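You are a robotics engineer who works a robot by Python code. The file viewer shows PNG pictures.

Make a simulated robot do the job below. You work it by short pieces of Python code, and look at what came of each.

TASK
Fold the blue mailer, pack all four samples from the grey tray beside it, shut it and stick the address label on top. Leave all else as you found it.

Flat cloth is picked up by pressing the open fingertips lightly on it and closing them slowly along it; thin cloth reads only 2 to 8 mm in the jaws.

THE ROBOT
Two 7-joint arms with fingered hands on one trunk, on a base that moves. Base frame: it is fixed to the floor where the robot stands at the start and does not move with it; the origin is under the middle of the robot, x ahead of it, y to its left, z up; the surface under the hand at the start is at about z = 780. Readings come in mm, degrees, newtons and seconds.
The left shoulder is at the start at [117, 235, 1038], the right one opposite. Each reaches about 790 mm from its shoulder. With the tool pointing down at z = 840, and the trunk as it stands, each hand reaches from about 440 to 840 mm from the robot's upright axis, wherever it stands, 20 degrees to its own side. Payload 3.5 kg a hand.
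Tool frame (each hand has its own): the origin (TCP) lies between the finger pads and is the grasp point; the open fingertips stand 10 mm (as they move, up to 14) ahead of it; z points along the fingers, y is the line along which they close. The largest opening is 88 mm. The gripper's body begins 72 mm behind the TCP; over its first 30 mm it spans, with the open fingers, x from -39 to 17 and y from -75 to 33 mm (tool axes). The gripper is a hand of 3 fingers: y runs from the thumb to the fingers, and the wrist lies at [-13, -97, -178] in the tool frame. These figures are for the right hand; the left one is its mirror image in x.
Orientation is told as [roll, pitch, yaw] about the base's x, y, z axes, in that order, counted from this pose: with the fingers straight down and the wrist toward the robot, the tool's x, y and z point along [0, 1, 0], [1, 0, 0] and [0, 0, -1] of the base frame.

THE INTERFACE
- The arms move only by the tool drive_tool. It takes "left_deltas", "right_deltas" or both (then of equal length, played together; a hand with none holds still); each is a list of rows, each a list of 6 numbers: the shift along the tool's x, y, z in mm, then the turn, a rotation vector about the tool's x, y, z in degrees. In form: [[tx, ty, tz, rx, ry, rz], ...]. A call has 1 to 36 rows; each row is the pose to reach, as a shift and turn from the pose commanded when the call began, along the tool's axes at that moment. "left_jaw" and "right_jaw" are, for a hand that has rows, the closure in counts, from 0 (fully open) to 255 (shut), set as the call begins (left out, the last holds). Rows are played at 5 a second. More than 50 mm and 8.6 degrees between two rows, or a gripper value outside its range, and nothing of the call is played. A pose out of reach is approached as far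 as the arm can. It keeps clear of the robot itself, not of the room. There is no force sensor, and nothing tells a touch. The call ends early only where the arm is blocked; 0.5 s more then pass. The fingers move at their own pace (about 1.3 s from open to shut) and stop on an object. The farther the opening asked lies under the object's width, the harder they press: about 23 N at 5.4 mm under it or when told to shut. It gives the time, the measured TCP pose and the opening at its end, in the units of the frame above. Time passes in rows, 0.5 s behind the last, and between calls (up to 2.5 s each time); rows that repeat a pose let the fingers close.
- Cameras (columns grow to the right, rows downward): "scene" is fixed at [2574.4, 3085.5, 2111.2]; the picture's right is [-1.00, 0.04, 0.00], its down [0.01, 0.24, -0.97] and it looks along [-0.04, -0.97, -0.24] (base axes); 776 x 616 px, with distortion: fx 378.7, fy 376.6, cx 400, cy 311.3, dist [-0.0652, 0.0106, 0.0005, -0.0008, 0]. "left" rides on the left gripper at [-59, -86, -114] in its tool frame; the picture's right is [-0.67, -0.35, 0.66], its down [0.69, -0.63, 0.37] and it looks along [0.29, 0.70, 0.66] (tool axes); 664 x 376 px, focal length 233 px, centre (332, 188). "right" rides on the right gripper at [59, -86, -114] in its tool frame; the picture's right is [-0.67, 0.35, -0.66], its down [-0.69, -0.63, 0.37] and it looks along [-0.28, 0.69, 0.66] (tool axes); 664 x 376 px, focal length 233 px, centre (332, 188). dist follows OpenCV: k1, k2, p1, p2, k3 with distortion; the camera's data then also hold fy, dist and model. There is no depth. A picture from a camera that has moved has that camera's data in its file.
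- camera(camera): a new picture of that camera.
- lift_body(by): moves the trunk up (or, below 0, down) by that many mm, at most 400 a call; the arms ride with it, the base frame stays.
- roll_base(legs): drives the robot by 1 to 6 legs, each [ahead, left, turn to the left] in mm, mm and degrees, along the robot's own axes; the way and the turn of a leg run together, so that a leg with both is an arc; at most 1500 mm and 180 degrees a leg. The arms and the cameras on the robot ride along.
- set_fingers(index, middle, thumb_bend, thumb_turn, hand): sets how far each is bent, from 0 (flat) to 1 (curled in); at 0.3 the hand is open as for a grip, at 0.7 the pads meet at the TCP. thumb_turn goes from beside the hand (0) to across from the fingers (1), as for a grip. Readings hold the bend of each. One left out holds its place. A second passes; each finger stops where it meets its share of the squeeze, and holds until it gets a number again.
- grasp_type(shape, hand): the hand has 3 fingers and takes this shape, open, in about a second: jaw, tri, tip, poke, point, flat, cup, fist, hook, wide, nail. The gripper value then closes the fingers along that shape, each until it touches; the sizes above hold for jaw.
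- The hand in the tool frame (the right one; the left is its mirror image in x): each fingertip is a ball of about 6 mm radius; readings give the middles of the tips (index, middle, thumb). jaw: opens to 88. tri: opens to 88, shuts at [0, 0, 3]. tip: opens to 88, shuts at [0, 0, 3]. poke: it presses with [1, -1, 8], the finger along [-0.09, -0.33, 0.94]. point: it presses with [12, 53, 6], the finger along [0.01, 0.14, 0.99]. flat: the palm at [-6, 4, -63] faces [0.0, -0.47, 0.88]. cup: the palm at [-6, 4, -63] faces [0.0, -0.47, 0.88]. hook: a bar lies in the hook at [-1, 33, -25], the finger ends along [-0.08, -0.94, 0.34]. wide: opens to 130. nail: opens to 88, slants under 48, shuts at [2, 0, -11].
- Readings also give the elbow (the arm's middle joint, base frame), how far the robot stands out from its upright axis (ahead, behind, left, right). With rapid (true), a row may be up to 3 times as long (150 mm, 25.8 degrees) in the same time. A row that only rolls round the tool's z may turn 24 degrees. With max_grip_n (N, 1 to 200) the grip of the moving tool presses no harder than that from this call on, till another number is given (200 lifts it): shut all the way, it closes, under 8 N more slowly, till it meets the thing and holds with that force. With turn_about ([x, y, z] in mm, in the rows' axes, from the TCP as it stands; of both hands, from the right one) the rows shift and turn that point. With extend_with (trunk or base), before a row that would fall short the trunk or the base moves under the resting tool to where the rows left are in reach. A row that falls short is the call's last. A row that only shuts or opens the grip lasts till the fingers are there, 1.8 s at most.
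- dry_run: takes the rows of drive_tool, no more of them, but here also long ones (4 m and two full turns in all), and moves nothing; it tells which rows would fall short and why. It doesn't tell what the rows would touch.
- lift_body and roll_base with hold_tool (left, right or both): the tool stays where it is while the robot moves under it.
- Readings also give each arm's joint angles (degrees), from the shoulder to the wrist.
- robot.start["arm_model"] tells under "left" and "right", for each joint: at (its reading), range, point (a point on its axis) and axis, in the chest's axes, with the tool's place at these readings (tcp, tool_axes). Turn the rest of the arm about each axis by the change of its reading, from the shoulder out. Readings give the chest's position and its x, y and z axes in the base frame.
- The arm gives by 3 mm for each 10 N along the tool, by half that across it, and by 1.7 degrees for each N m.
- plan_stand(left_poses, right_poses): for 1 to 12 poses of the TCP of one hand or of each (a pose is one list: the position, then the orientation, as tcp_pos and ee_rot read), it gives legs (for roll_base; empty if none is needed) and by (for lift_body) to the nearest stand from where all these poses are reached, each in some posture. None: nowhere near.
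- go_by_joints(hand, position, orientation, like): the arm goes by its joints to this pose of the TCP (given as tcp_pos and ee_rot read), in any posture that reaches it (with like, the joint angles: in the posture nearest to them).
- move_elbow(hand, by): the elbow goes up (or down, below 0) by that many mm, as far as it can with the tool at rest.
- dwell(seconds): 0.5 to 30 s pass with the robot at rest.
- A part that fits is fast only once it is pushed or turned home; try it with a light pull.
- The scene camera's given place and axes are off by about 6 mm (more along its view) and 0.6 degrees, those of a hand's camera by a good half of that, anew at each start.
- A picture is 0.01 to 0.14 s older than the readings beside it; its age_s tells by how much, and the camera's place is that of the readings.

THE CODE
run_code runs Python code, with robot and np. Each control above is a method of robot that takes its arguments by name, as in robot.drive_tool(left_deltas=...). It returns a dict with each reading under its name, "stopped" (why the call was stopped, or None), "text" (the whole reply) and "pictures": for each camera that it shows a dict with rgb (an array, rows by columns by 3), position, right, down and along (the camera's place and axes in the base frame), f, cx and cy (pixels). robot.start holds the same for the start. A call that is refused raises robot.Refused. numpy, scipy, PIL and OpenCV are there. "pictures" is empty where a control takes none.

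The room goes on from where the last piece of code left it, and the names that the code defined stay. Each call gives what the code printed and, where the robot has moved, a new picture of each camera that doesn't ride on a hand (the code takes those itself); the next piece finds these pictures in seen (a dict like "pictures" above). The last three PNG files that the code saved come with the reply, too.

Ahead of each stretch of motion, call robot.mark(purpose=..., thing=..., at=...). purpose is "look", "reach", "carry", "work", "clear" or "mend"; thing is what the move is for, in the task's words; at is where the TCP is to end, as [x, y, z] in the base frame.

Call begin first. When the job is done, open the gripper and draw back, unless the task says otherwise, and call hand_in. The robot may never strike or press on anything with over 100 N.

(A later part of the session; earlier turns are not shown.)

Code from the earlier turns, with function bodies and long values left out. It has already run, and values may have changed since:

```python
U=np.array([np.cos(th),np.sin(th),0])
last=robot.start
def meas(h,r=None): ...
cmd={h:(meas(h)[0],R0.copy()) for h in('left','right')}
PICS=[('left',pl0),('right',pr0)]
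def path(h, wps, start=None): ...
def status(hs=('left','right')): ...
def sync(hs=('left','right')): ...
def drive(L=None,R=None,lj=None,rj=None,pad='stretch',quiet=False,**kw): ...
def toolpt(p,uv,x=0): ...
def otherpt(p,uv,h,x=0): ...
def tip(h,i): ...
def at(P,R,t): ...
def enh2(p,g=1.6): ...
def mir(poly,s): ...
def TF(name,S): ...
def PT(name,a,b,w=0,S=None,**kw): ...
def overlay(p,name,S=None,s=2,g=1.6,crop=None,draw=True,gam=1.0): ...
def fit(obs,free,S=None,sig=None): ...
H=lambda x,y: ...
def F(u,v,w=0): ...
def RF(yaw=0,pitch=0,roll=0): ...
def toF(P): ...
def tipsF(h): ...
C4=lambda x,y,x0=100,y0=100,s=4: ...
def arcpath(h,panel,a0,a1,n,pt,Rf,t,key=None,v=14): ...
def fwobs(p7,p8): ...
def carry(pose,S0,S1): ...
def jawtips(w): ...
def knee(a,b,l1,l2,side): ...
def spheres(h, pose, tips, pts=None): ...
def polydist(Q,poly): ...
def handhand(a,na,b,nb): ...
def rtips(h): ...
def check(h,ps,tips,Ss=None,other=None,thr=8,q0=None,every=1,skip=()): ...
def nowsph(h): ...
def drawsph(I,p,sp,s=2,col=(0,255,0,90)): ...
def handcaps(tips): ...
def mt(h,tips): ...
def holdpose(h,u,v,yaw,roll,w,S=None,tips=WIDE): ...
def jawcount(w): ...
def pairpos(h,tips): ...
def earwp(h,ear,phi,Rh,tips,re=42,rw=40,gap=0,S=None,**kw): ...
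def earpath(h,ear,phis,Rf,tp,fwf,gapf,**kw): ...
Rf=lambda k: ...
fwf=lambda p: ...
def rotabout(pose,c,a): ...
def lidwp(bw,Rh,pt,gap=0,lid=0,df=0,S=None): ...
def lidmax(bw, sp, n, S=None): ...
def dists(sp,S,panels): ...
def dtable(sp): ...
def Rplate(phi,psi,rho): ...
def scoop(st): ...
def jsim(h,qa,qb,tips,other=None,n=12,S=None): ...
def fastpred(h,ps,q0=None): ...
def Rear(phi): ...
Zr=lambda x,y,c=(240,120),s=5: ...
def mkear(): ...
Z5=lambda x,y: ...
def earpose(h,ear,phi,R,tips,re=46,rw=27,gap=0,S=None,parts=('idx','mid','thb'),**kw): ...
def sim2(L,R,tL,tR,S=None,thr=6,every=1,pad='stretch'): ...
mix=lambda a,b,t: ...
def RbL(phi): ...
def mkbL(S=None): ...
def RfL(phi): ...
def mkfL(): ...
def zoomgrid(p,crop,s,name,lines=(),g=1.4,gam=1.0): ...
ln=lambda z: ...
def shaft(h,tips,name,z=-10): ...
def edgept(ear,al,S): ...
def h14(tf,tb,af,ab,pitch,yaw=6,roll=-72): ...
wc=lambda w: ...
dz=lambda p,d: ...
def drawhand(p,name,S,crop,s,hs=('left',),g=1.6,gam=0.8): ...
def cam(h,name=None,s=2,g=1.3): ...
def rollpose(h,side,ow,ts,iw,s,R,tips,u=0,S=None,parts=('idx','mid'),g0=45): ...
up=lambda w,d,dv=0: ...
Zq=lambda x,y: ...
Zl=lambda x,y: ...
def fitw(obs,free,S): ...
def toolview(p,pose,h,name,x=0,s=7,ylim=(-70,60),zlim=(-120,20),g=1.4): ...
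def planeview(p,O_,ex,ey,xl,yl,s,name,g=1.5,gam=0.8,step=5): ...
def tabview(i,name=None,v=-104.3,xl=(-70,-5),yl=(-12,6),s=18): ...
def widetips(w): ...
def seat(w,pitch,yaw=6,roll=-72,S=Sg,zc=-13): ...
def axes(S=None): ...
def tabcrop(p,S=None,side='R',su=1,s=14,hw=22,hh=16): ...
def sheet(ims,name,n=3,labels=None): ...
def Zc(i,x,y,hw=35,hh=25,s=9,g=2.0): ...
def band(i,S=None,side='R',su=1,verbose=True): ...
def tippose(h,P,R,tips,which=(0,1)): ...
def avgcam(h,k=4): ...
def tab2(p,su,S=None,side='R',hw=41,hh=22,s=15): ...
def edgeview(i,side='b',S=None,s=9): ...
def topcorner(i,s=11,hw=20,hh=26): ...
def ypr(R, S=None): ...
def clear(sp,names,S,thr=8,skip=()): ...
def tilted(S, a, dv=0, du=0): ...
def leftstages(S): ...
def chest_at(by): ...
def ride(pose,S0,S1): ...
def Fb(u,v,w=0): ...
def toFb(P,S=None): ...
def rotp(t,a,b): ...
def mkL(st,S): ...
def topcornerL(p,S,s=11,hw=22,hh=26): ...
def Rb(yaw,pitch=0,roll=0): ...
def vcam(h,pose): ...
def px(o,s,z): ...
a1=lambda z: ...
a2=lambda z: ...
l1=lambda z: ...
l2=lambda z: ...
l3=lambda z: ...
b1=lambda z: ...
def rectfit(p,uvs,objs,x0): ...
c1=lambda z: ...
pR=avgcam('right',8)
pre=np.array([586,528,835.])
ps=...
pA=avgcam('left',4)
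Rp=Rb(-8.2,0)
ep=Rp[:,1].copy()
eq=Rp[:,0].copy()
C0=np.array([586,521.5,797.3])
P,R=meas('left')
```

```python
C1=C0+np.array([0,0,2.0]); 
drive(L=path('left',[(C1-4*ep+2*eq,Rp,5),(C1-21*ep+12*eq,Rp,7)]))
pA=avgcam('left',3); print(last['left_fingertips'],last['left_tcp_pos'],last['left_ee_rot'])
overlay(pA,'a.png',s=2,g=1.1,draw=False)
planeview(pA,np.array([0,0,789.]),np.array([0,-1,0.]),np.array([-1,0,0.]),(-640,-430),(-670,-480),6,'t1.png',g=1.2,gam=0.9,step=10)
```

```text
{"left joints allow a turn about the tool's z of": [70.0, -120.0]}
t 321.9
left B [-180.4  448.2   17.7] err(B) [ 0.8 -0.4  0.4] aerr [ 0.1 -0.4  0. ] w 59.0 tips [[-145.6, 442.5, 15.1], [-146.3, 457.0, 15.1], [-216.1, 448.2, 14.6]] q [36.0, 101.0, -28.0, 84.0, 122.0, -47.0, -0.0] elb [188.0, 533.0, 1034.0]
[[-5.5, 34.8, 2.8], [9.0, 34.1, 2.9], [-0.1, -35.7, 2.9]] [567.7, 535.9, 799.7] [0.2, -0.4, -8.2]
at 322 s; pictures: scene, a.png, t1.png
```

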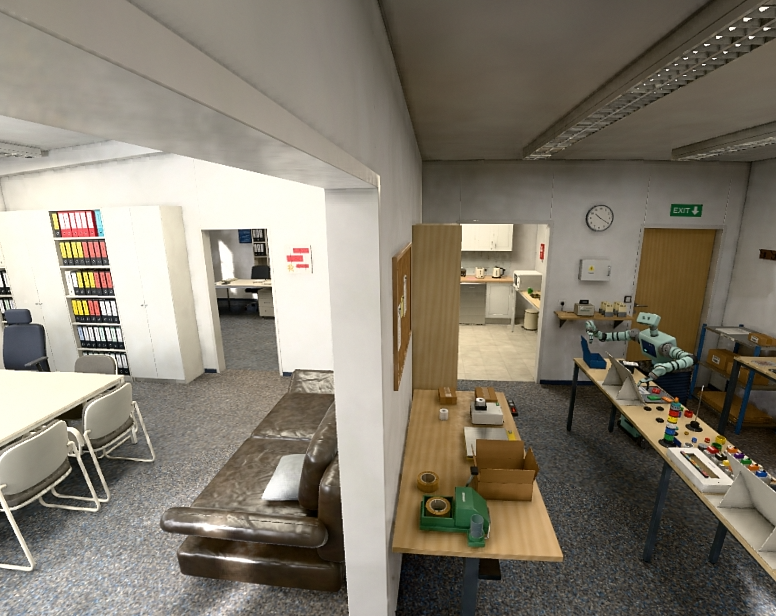

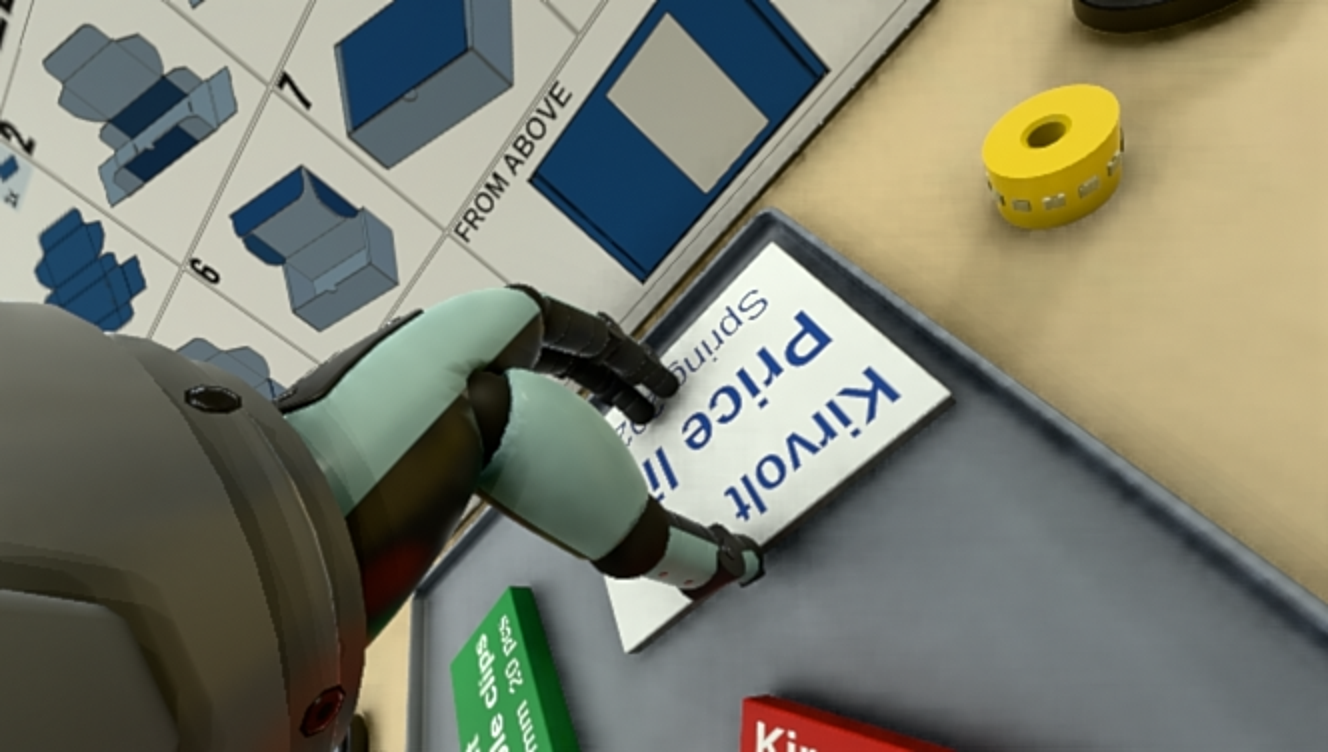

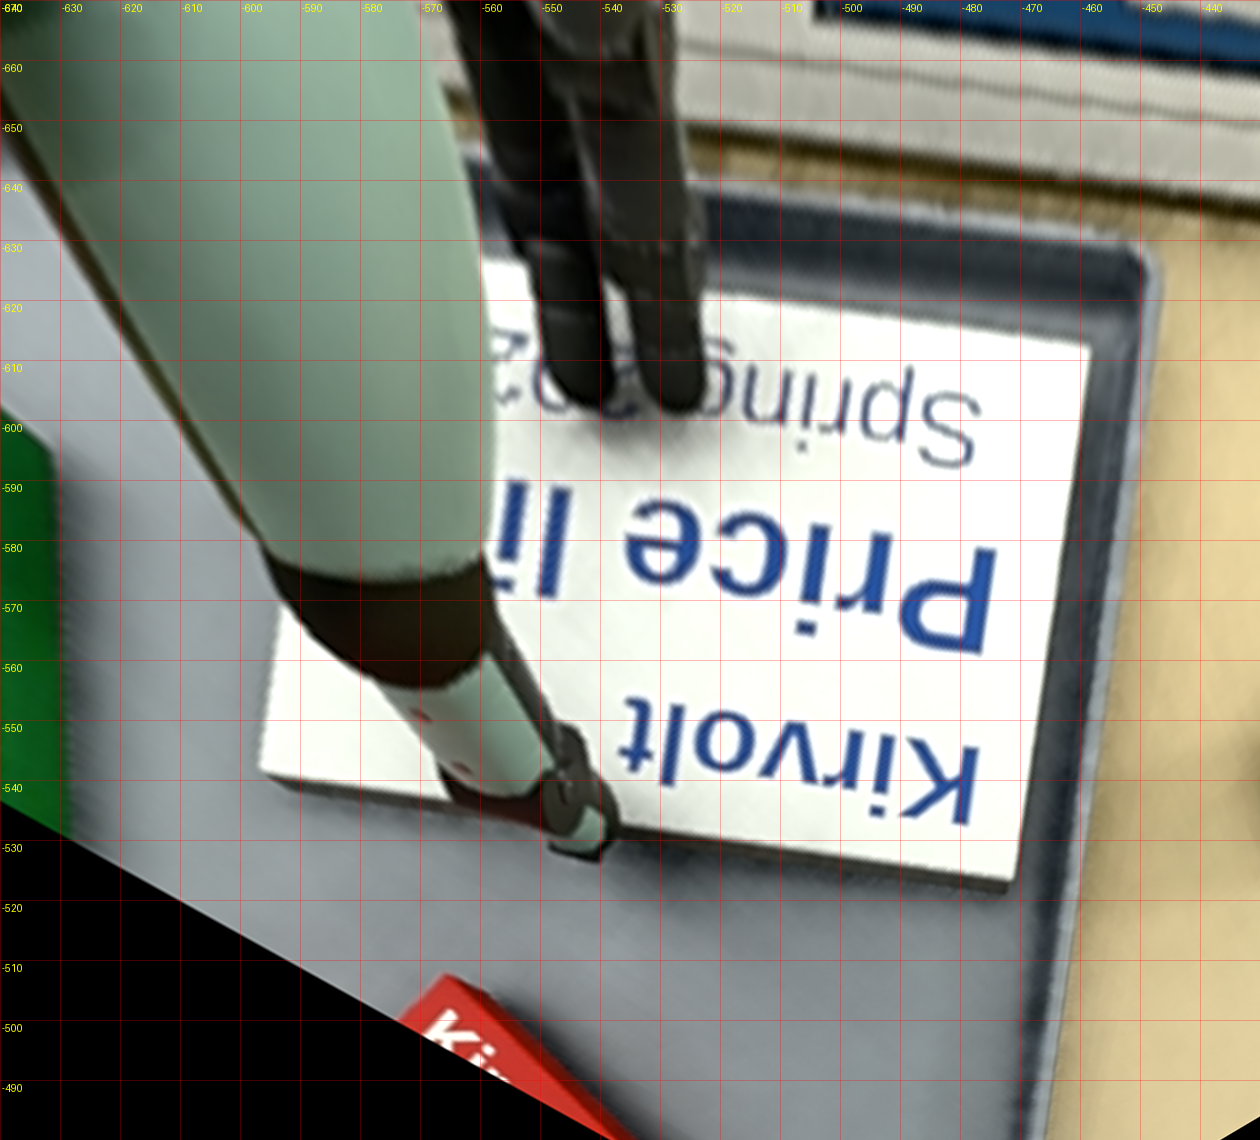

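```python
C2=cmd['left'][0].copy(); C2[2]=796.8
Rq=Rb(-8.2,-0.8)
drive(L=path('left',[(C2,Rq,5),(C2-11*ep+3*eq,Rq,5.5)]))
pA=avgcam('left',3); print(last['left_fingertips'],last['left_tcp_pos'],last['left_ee_rot'])
planeview(pA,np.array([0,0,789.]),np.array([0,-1,0.]),np.array([-1,0,0.]),(-640,-430),(-670,-480),6,'t1.png',g=1.2,gam=0.9,step=10)
```

```text
{"left joints allow a turn about the tool's z of": [70.0, -120.0]}
t 323.2
left B [-190.9  451.2   19.3] err(B) [ 1.4 -0.3  4.5] aerr [ 0.3 -0.8  0.2] w 59.3 tips [[-156.1, 445.7, 16.5], [-155.1, 459.7, 17.0], [-226.6, 451.1, 16.4]] q [33.0, 103.0, -28.0, 85.0, 124.0, -46.0, -3.0] elb [181.0, 527.0, 1045.0]
[[-5.5, 34.8, 2.8], [8.5, 35.8, 2.4], [-0.1, -35.7, 2.9]] [557.8, 540.4, 801.3] [0.4, 0.0, -8.0]
at 323 s; pictures: scene, t1.png
```

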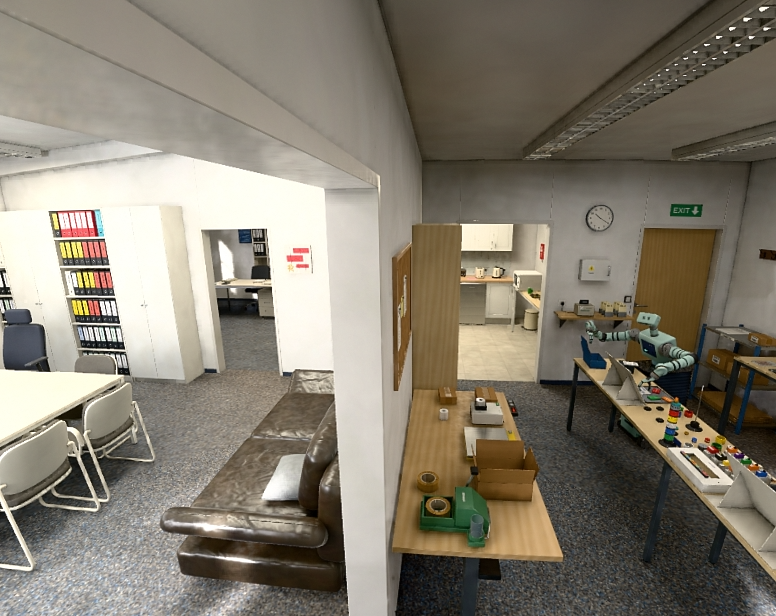

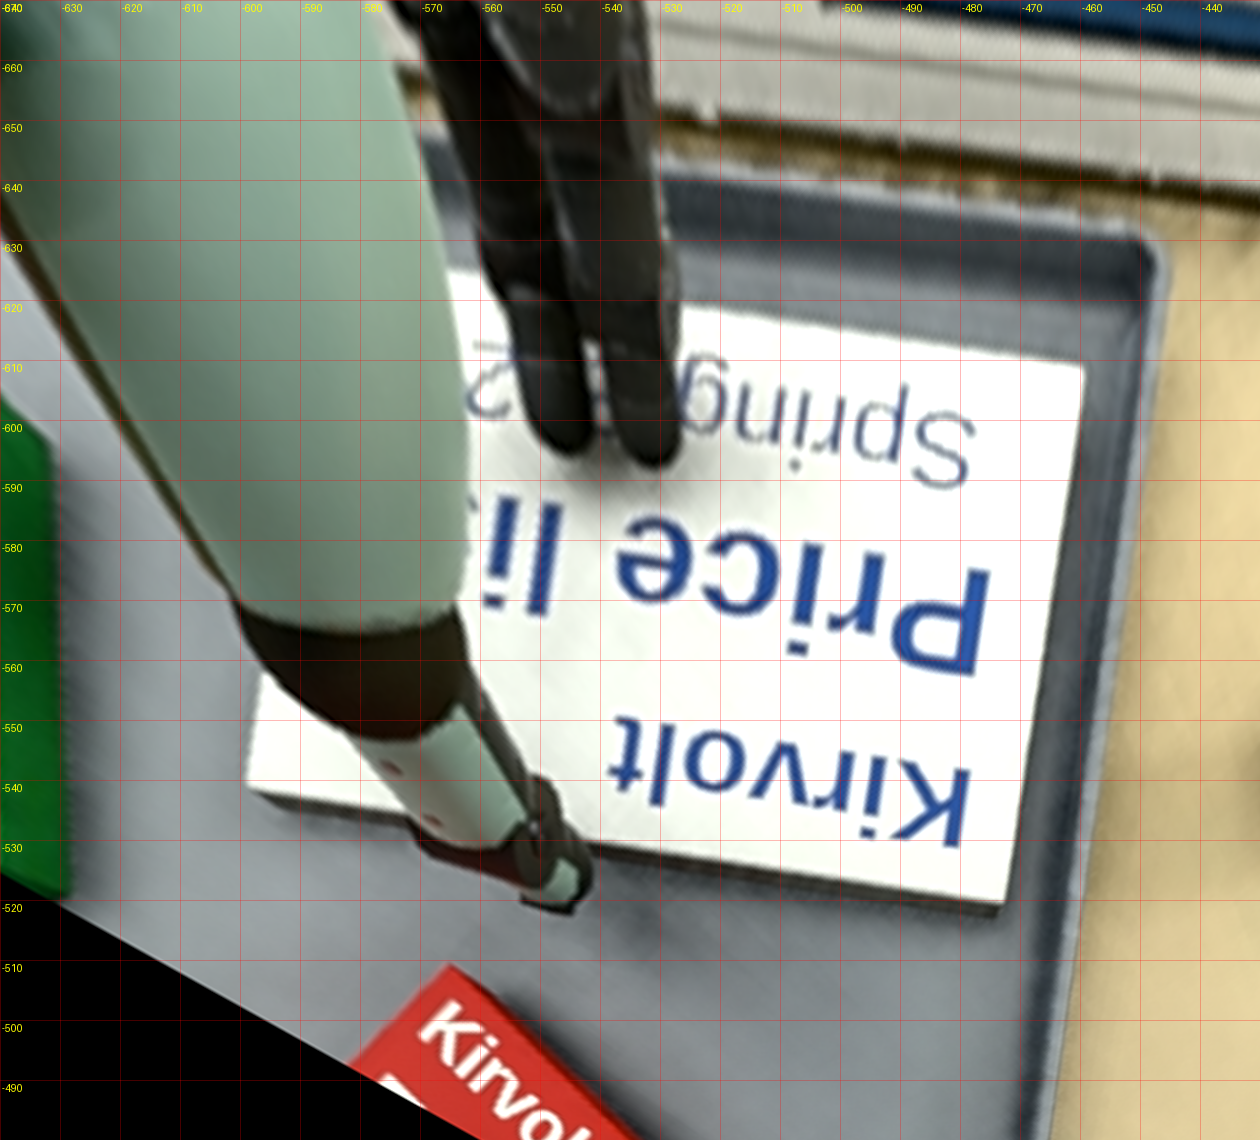

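```python
overlay(pR,'z1.png',s=10,g=1.5,gam=0.7,crop=(230,100,360,210),draw=False)
for i in range(len(PICS)-12,len(PICS)): print(i,PICS[i][0],PICS[i][1]['t'],PICS[i][1]['tcp'][0].round())
```

```text
216 right 302.9 [ 616. -192.  944.]
217 left 302.9 [490. 625. 946.]
218 left 305.4 [578. 541. 836.]
219 left 306.6 [576. 543. 793.]
220 left 308.6 [575. 544. 793.]
221 left 310.0 [572. 545. 832.]
222 left 315.2 [645. -48. 878.]
223 right 315.2 [ 616. -195.  942.]
224 right 315.2 [ 616. -195.  942.]
225 left 318.7 [582. 529. 832.]
226 left 321.9 [568. 536. 800.]
227 left 323.2 [558. 540. 801.]
at 323 s; pictures: z1.png
```

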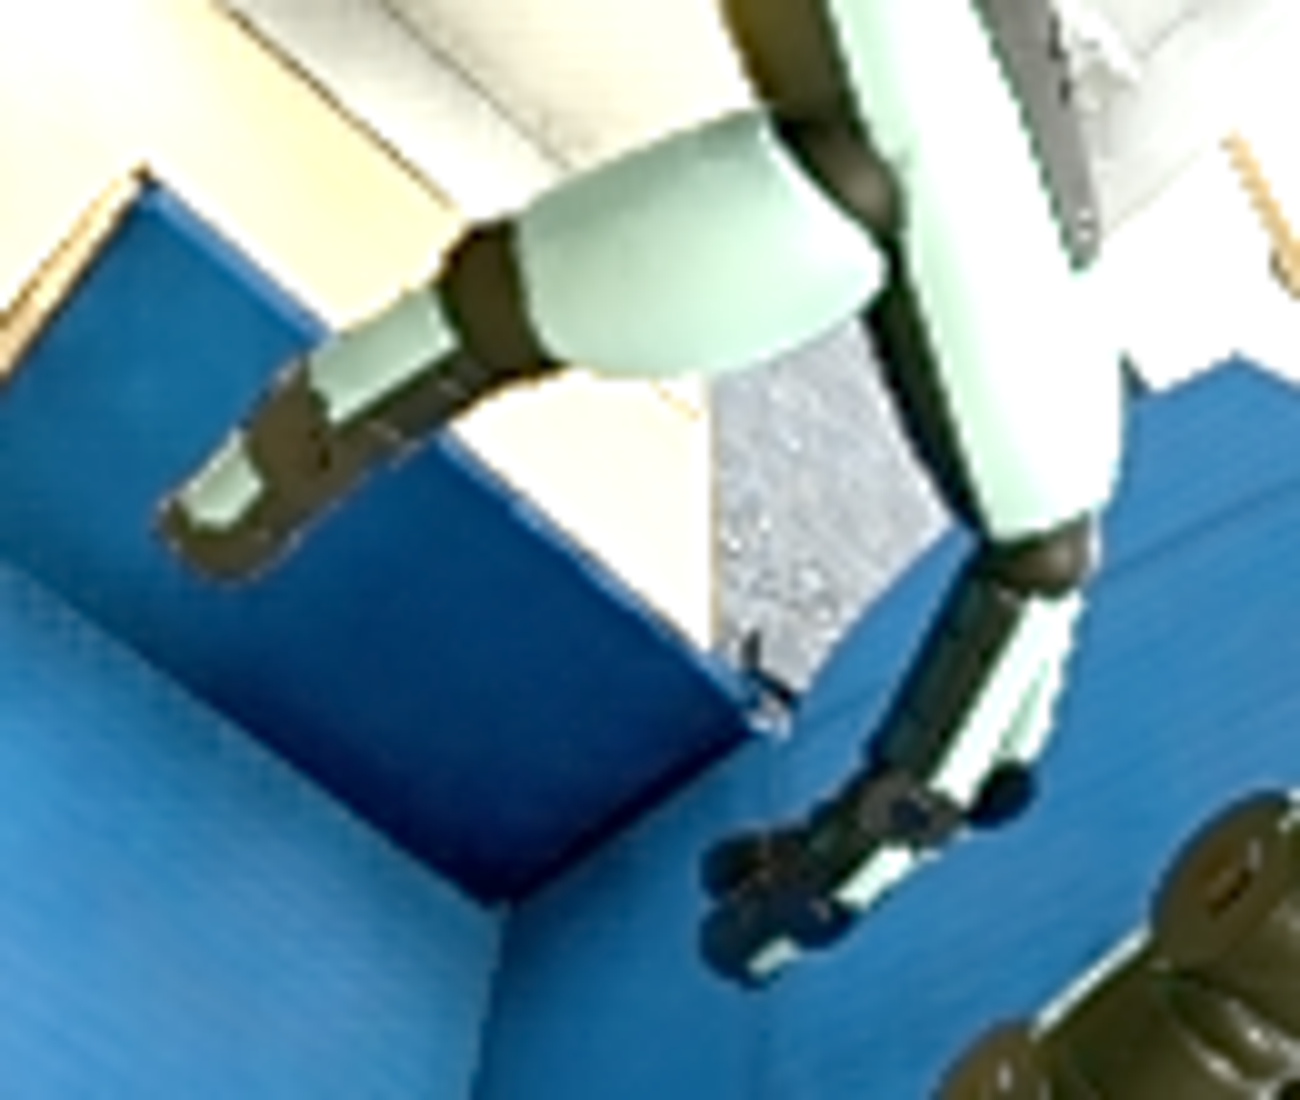

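```python
Rp=Rb(-8.5,1.2)
G=np.array([571.0,529.0,790.0])
robot.mark(purpose='mend',thing='price list sample',at=G.round().tolist())
c=cmd['left'][0]
drive(L=[(c+[1,-1,9],Rb(-8.3,0))],quiet=True)
drive(L=path('left',[(G+[0,0,17],Rp,5),(G+[0,0,10],Rp,7),(G,Rp,5)]),lj=wc(104))
pB=avgcam('left',2); print(last['left_fingertips'],last['left_tcp_pos'],last['left_ee_rot'])
P,R=meas('left'); print([(P+R@np.array(t)).round(1) for t in last['left_fingertips']])
overlay(pB,'z1.png',s=6,g=1.3,crop=(270,110,500,376),draw=False,gam=0.8)
planeview(pB,np.array([0,0,789.]),np.array([0,-1,0.]),np.array([-1,0,0.]),(-640,-430),(-670,-480),6,'t1.png',g=1.2,gam=0.9,step=10)
```

```text
{"left joints allow a turn about the tool's z of": [80.0, -110.0]}
{"left joints allow a turn about the tool's z of": [80.0, -110.0]}
t 326.5
left B [-178.2  440.8    7.5] err(B) [-2.  -1.  -0.5] aerr [0.2 0.1 0. ] w 102.9 tips [[-119.7, 434.4, 10.6], [-119.8, 451.1, 10.2], [-235.8, 441.0, 9.5]] q [35.0, 100.0, -28.0, 86.0, 119.0, -45.0, 0.0] elb [186.0, 529.0, 1029.0]
[[-5.9, 58.6, -2.0], [10.8, 58.3, -1.5], [-0.3, -57.6, -3.1]] [568.9, 528.3, 789.5] [0.2, -1.1, -8.5]
[array([625.9, 513.8, 792.6]), array([628.1, 530.4, 792.2]), array([511.8, 536.5, 791.5])]
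at 326 s; pictures: scene, z1.png, t1.png
```

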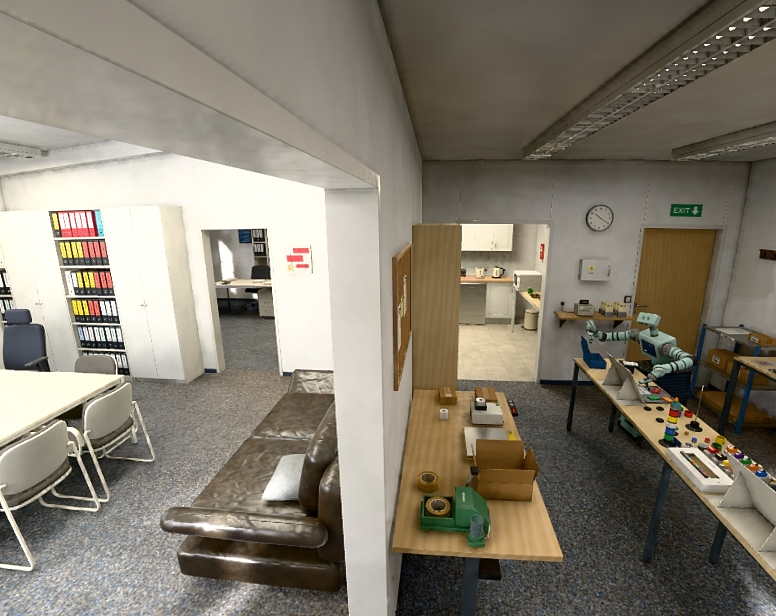

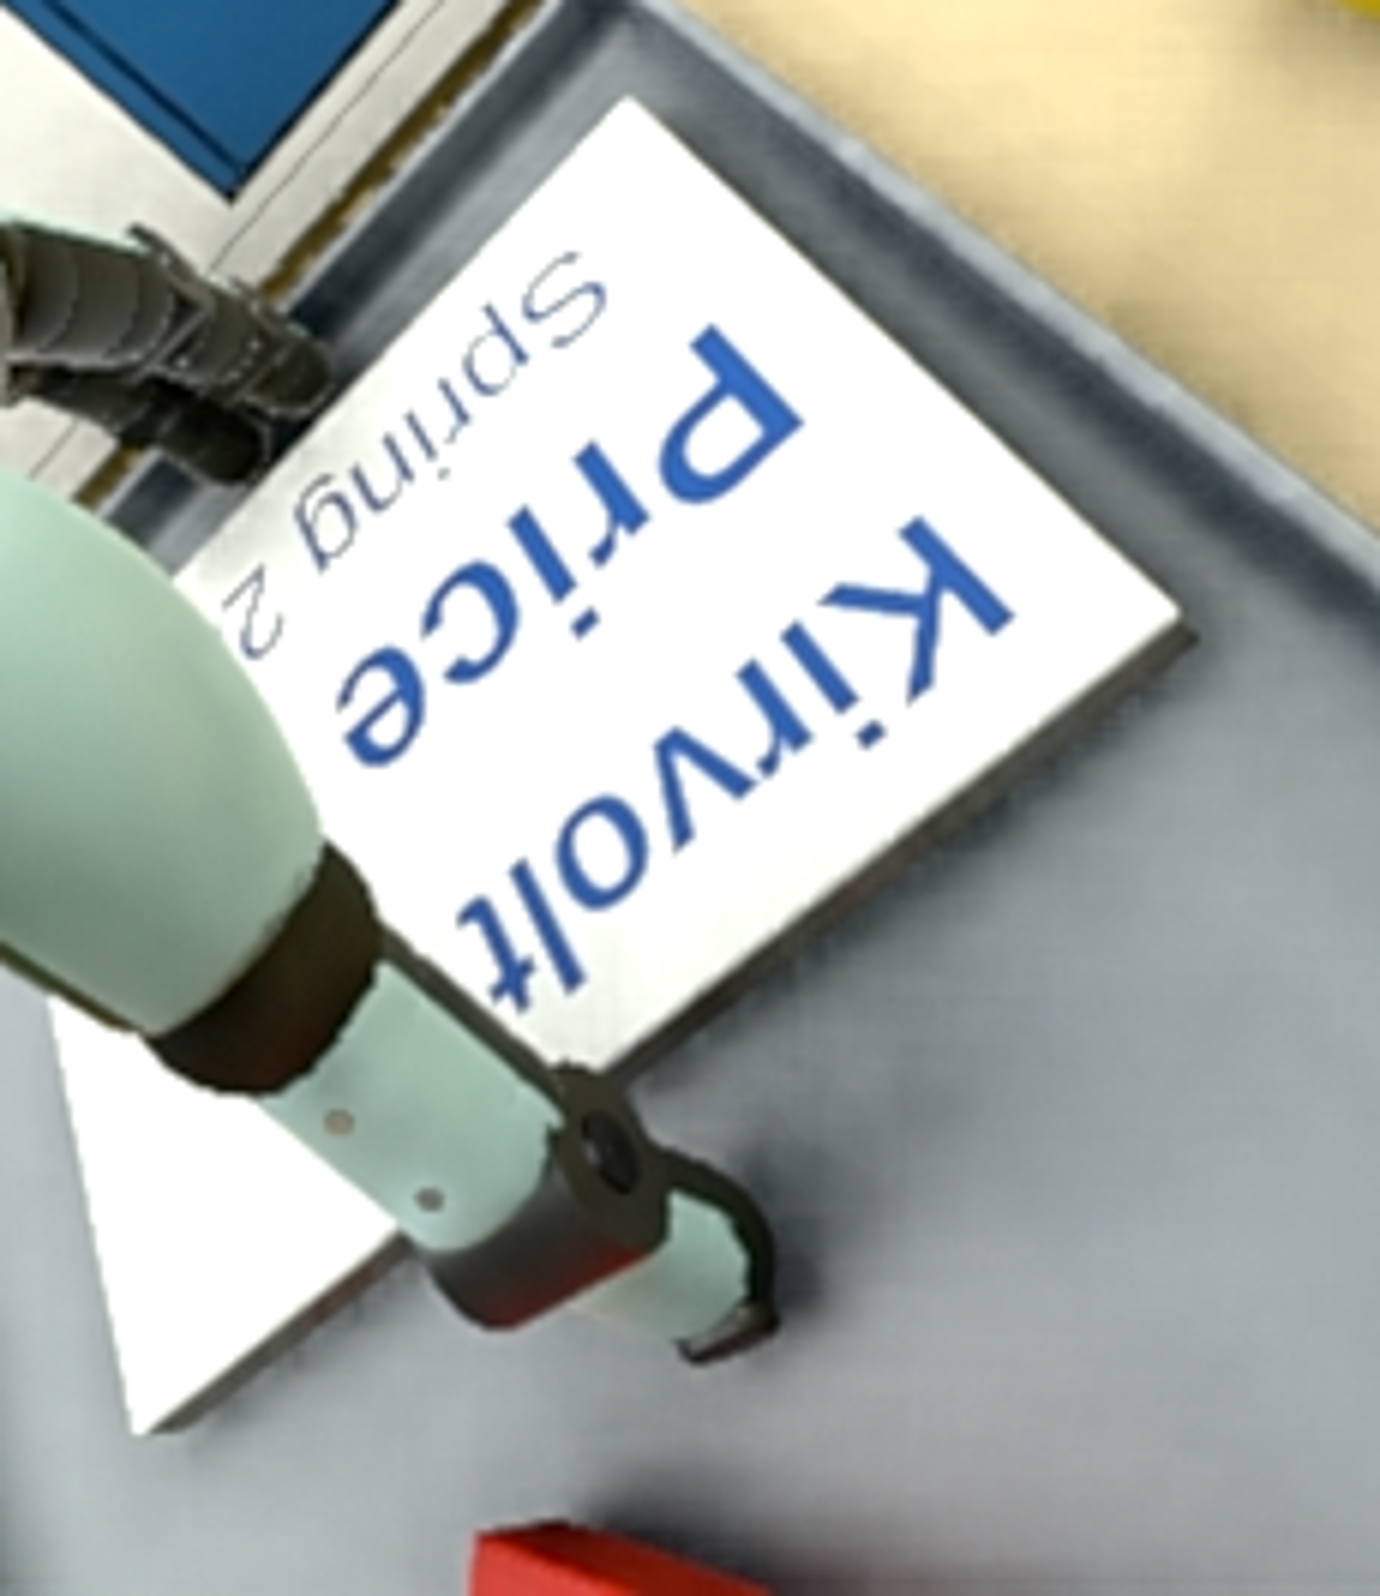

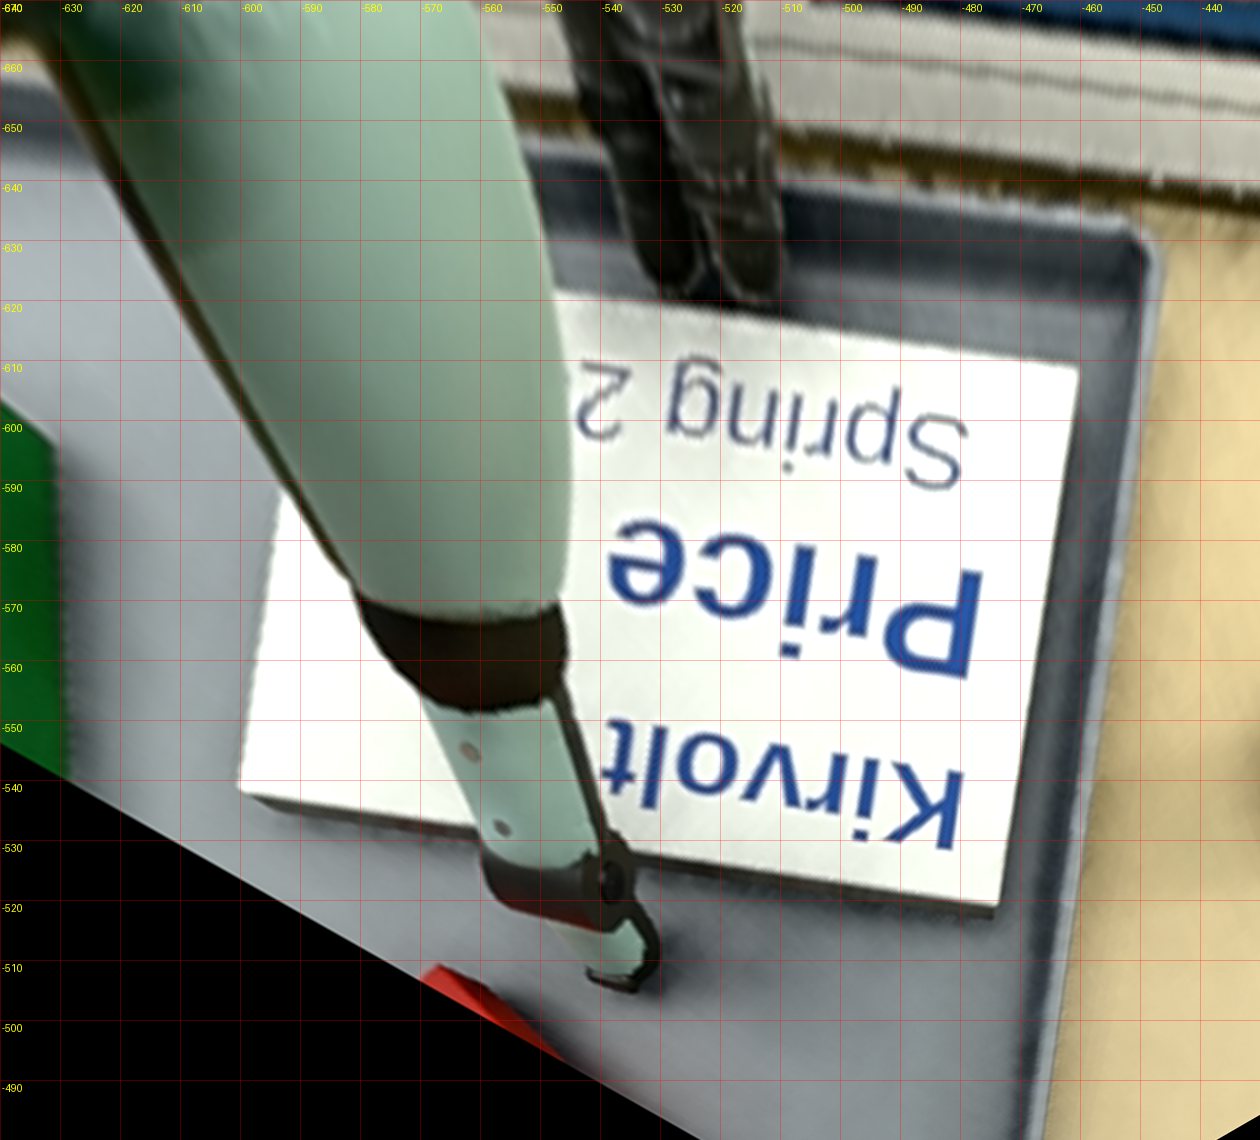

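```python
ep=Rp[:,1].copy(); ep[2]=0; eq=Rp[:,0].copy()
G=cmd['left'][0]+1.8*eq+1.5*ep; G[2]=791.0
T=np.array([480.,568.,804.5])
robot.mark(purpose='mend',thing='price list sample',at=T.round().tolist())
hop=[(G+[0,0,8],Rp),(G+[-3,1,20],Rp)]+[(np.r_[(G+(T-G)*k)[:2],813.],Rp) for k in (0.22,0.5,0.78,0.97)]+[(T+[0,0,2.5],Rp),(T,Rp)]
drive(L=[(G,Rp)],lj=wc(70),max_grip_n=6)
w=last['left_grip_width']; print(w,last['left_fingertips'])
if w>92:
    drive(L=[(G,Rp)]*2); w=last['left_grip_width']; print(w)
pB=cam('left')
if 84<w<=92:
    drive(L=hop)
pC=cam('left'); print(last['left_fingertips'],last['left_tcp_pos'],last['left_ee_rot'])
overlay(pB,'z1.png',s=4,g=1.3,crop=(270,110,500,376),draw=False,gam=0.8)
overlay(pC,'a.png',s=2,g=1.2,draw=False)
```

```text
{"left joints allow a turn about the tool's z of": [70.0, -120.0]}
t 327.2
left B [-174.6  441.7   10.2] err(B) [ 0.1 -1.9  1.2] aerr [ 0.2 -0.1 -0.1] w 85.0 tips [[-127.3, 436.8, 9.0], [-126.9, 449.9, 8.4], [-225.9, 442.0, 7.7]] q [35.0, 99.0, -28.0, 85.0, 119.0, -46.0, 0.0] elb [188.0, 531.0, 1028.0]
85.0 [[-4.4, 47.3, 2.3], [8.7, 47.5, 2.9], [-0.2, -51.4, 1.3]]
{"left joints allow a turn about the tool's z of": [10.0, -40.0]}
t 329.2
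left B [-275.1  464.9   23.9] err(B) [-3.3 -2.8  1.4] aerr [ 0.2 -0.1  0. ] w 80.1 tips [[-232.5, 459.7, 21.0], [-230.6, 474.3, 21.1], [-313.9, 465.2, 19.1]] q [44.0, 122.0, -62.0, 96.0, 164.0, -28.0, -43.0] elb [141.0, 508.0, 1124.0]
[[-4.9, 42.6, 3.9], [9.7, 44.3, 3.8], [-0.1, -38.9, 3.9]] [476.3, 565.7, 805.9] [0.2, -1.3, -8.5]
at 329 s; pictures: scene, z1.png, a.png
```

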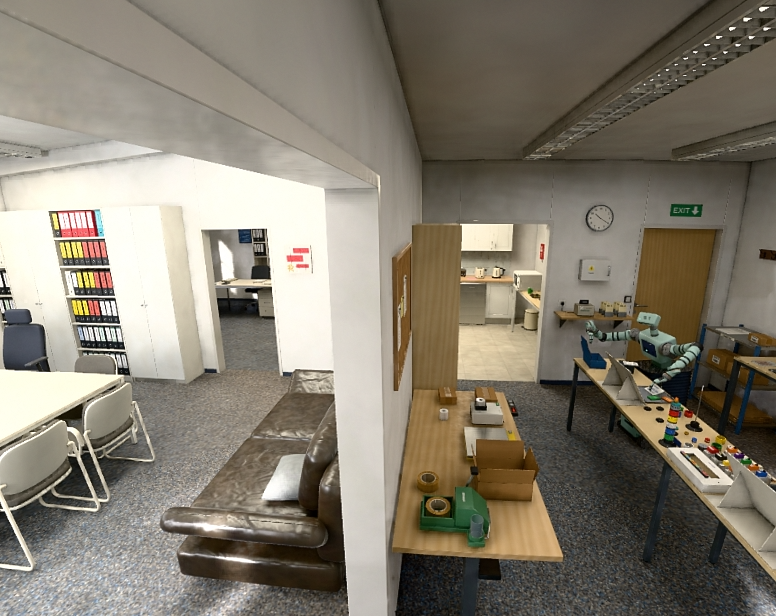

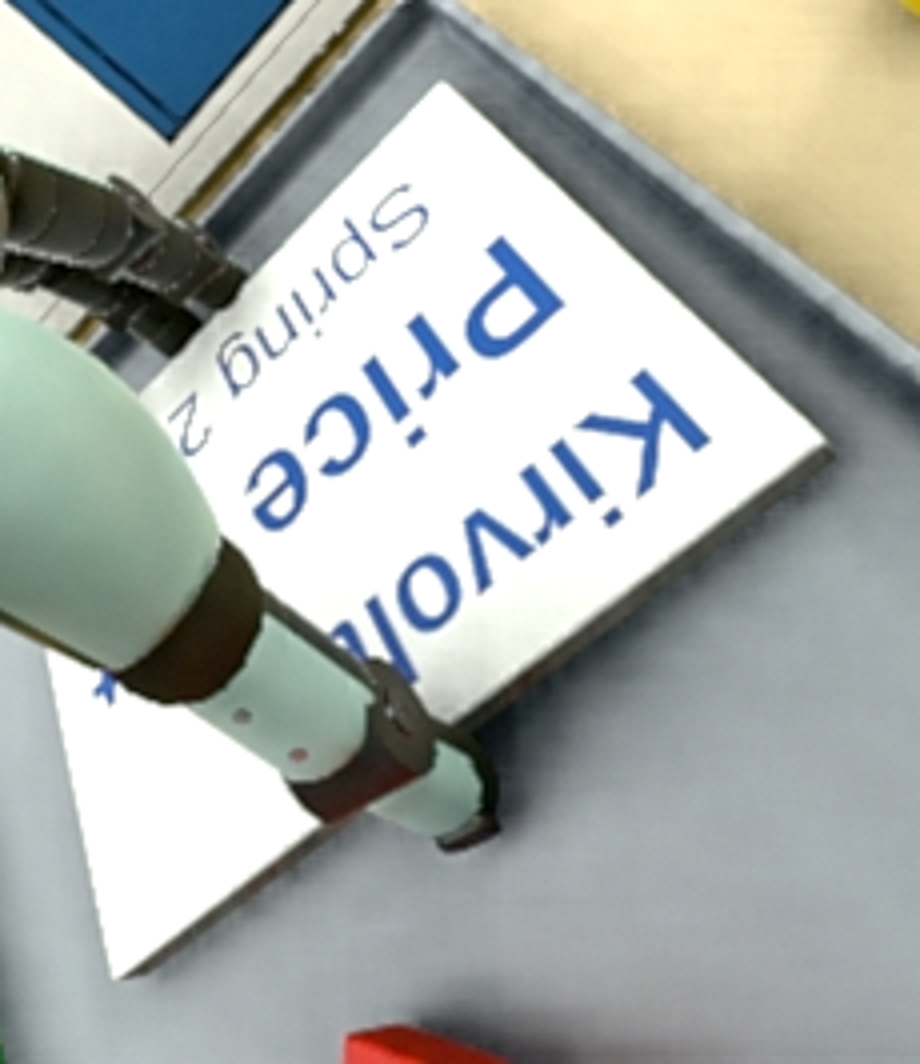

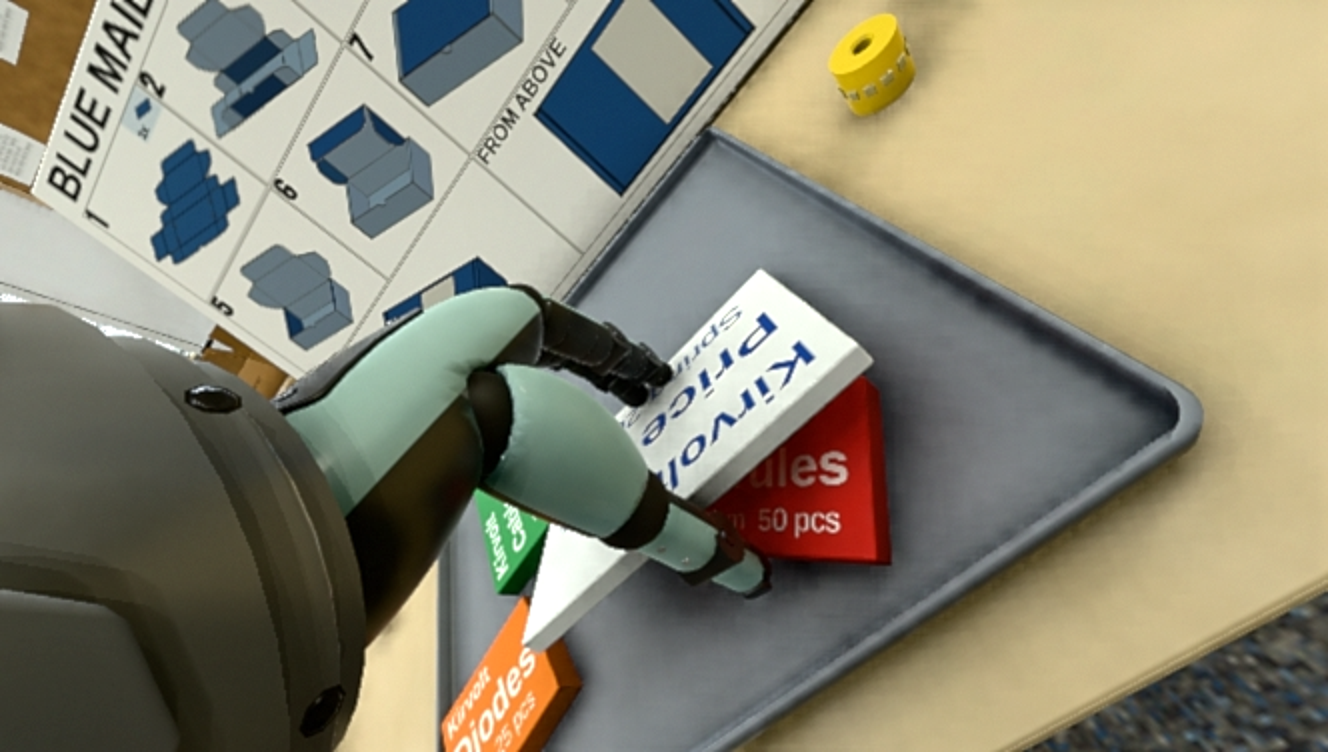

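```python
pC=avgcam('left',3); status(['left']); print(last['left_fingertips'])
P,R=meas('left'); print([(P+R@np.array(t)).round(1) for t in last['left_fingertips']])
overlay(pC,'z1.png',s=6,g=1.1,crop=(230,120,480,350),draw=False,gam=0.9)
pR=avgcam('right',6)
overlay(pR,'z2.png',s=12,g=1.0,crop=(160,0,280,90),draw=False)
```

```text
left B [-275.1  464.9   23.9] err(B) [-3.3 -2.8  1.4] aerr [ 0.2 -0.1  0. ] w 80.1 tips [[-232.5, 459.7, 21.0], [-230.6, 474.3, 21.1], [-313.9, 465.2, 19.1]] q [44.0, 122.0, -62.0, 96.0, 164.0, -28.0, -43.0] elb [141.0, 508.0, 1124.0]
[[-4.9, 42.6, 3.9], [9.7, 44.3, 3.8], [-0.1, -38.9, 3.9]]
[array([517.8, 554.6, 803. ]), array([521.6, 568.7, 803.1]), array([437.9, 571.3, 801.1])]
at 329 s; pictures: z1.png, z2.png
```

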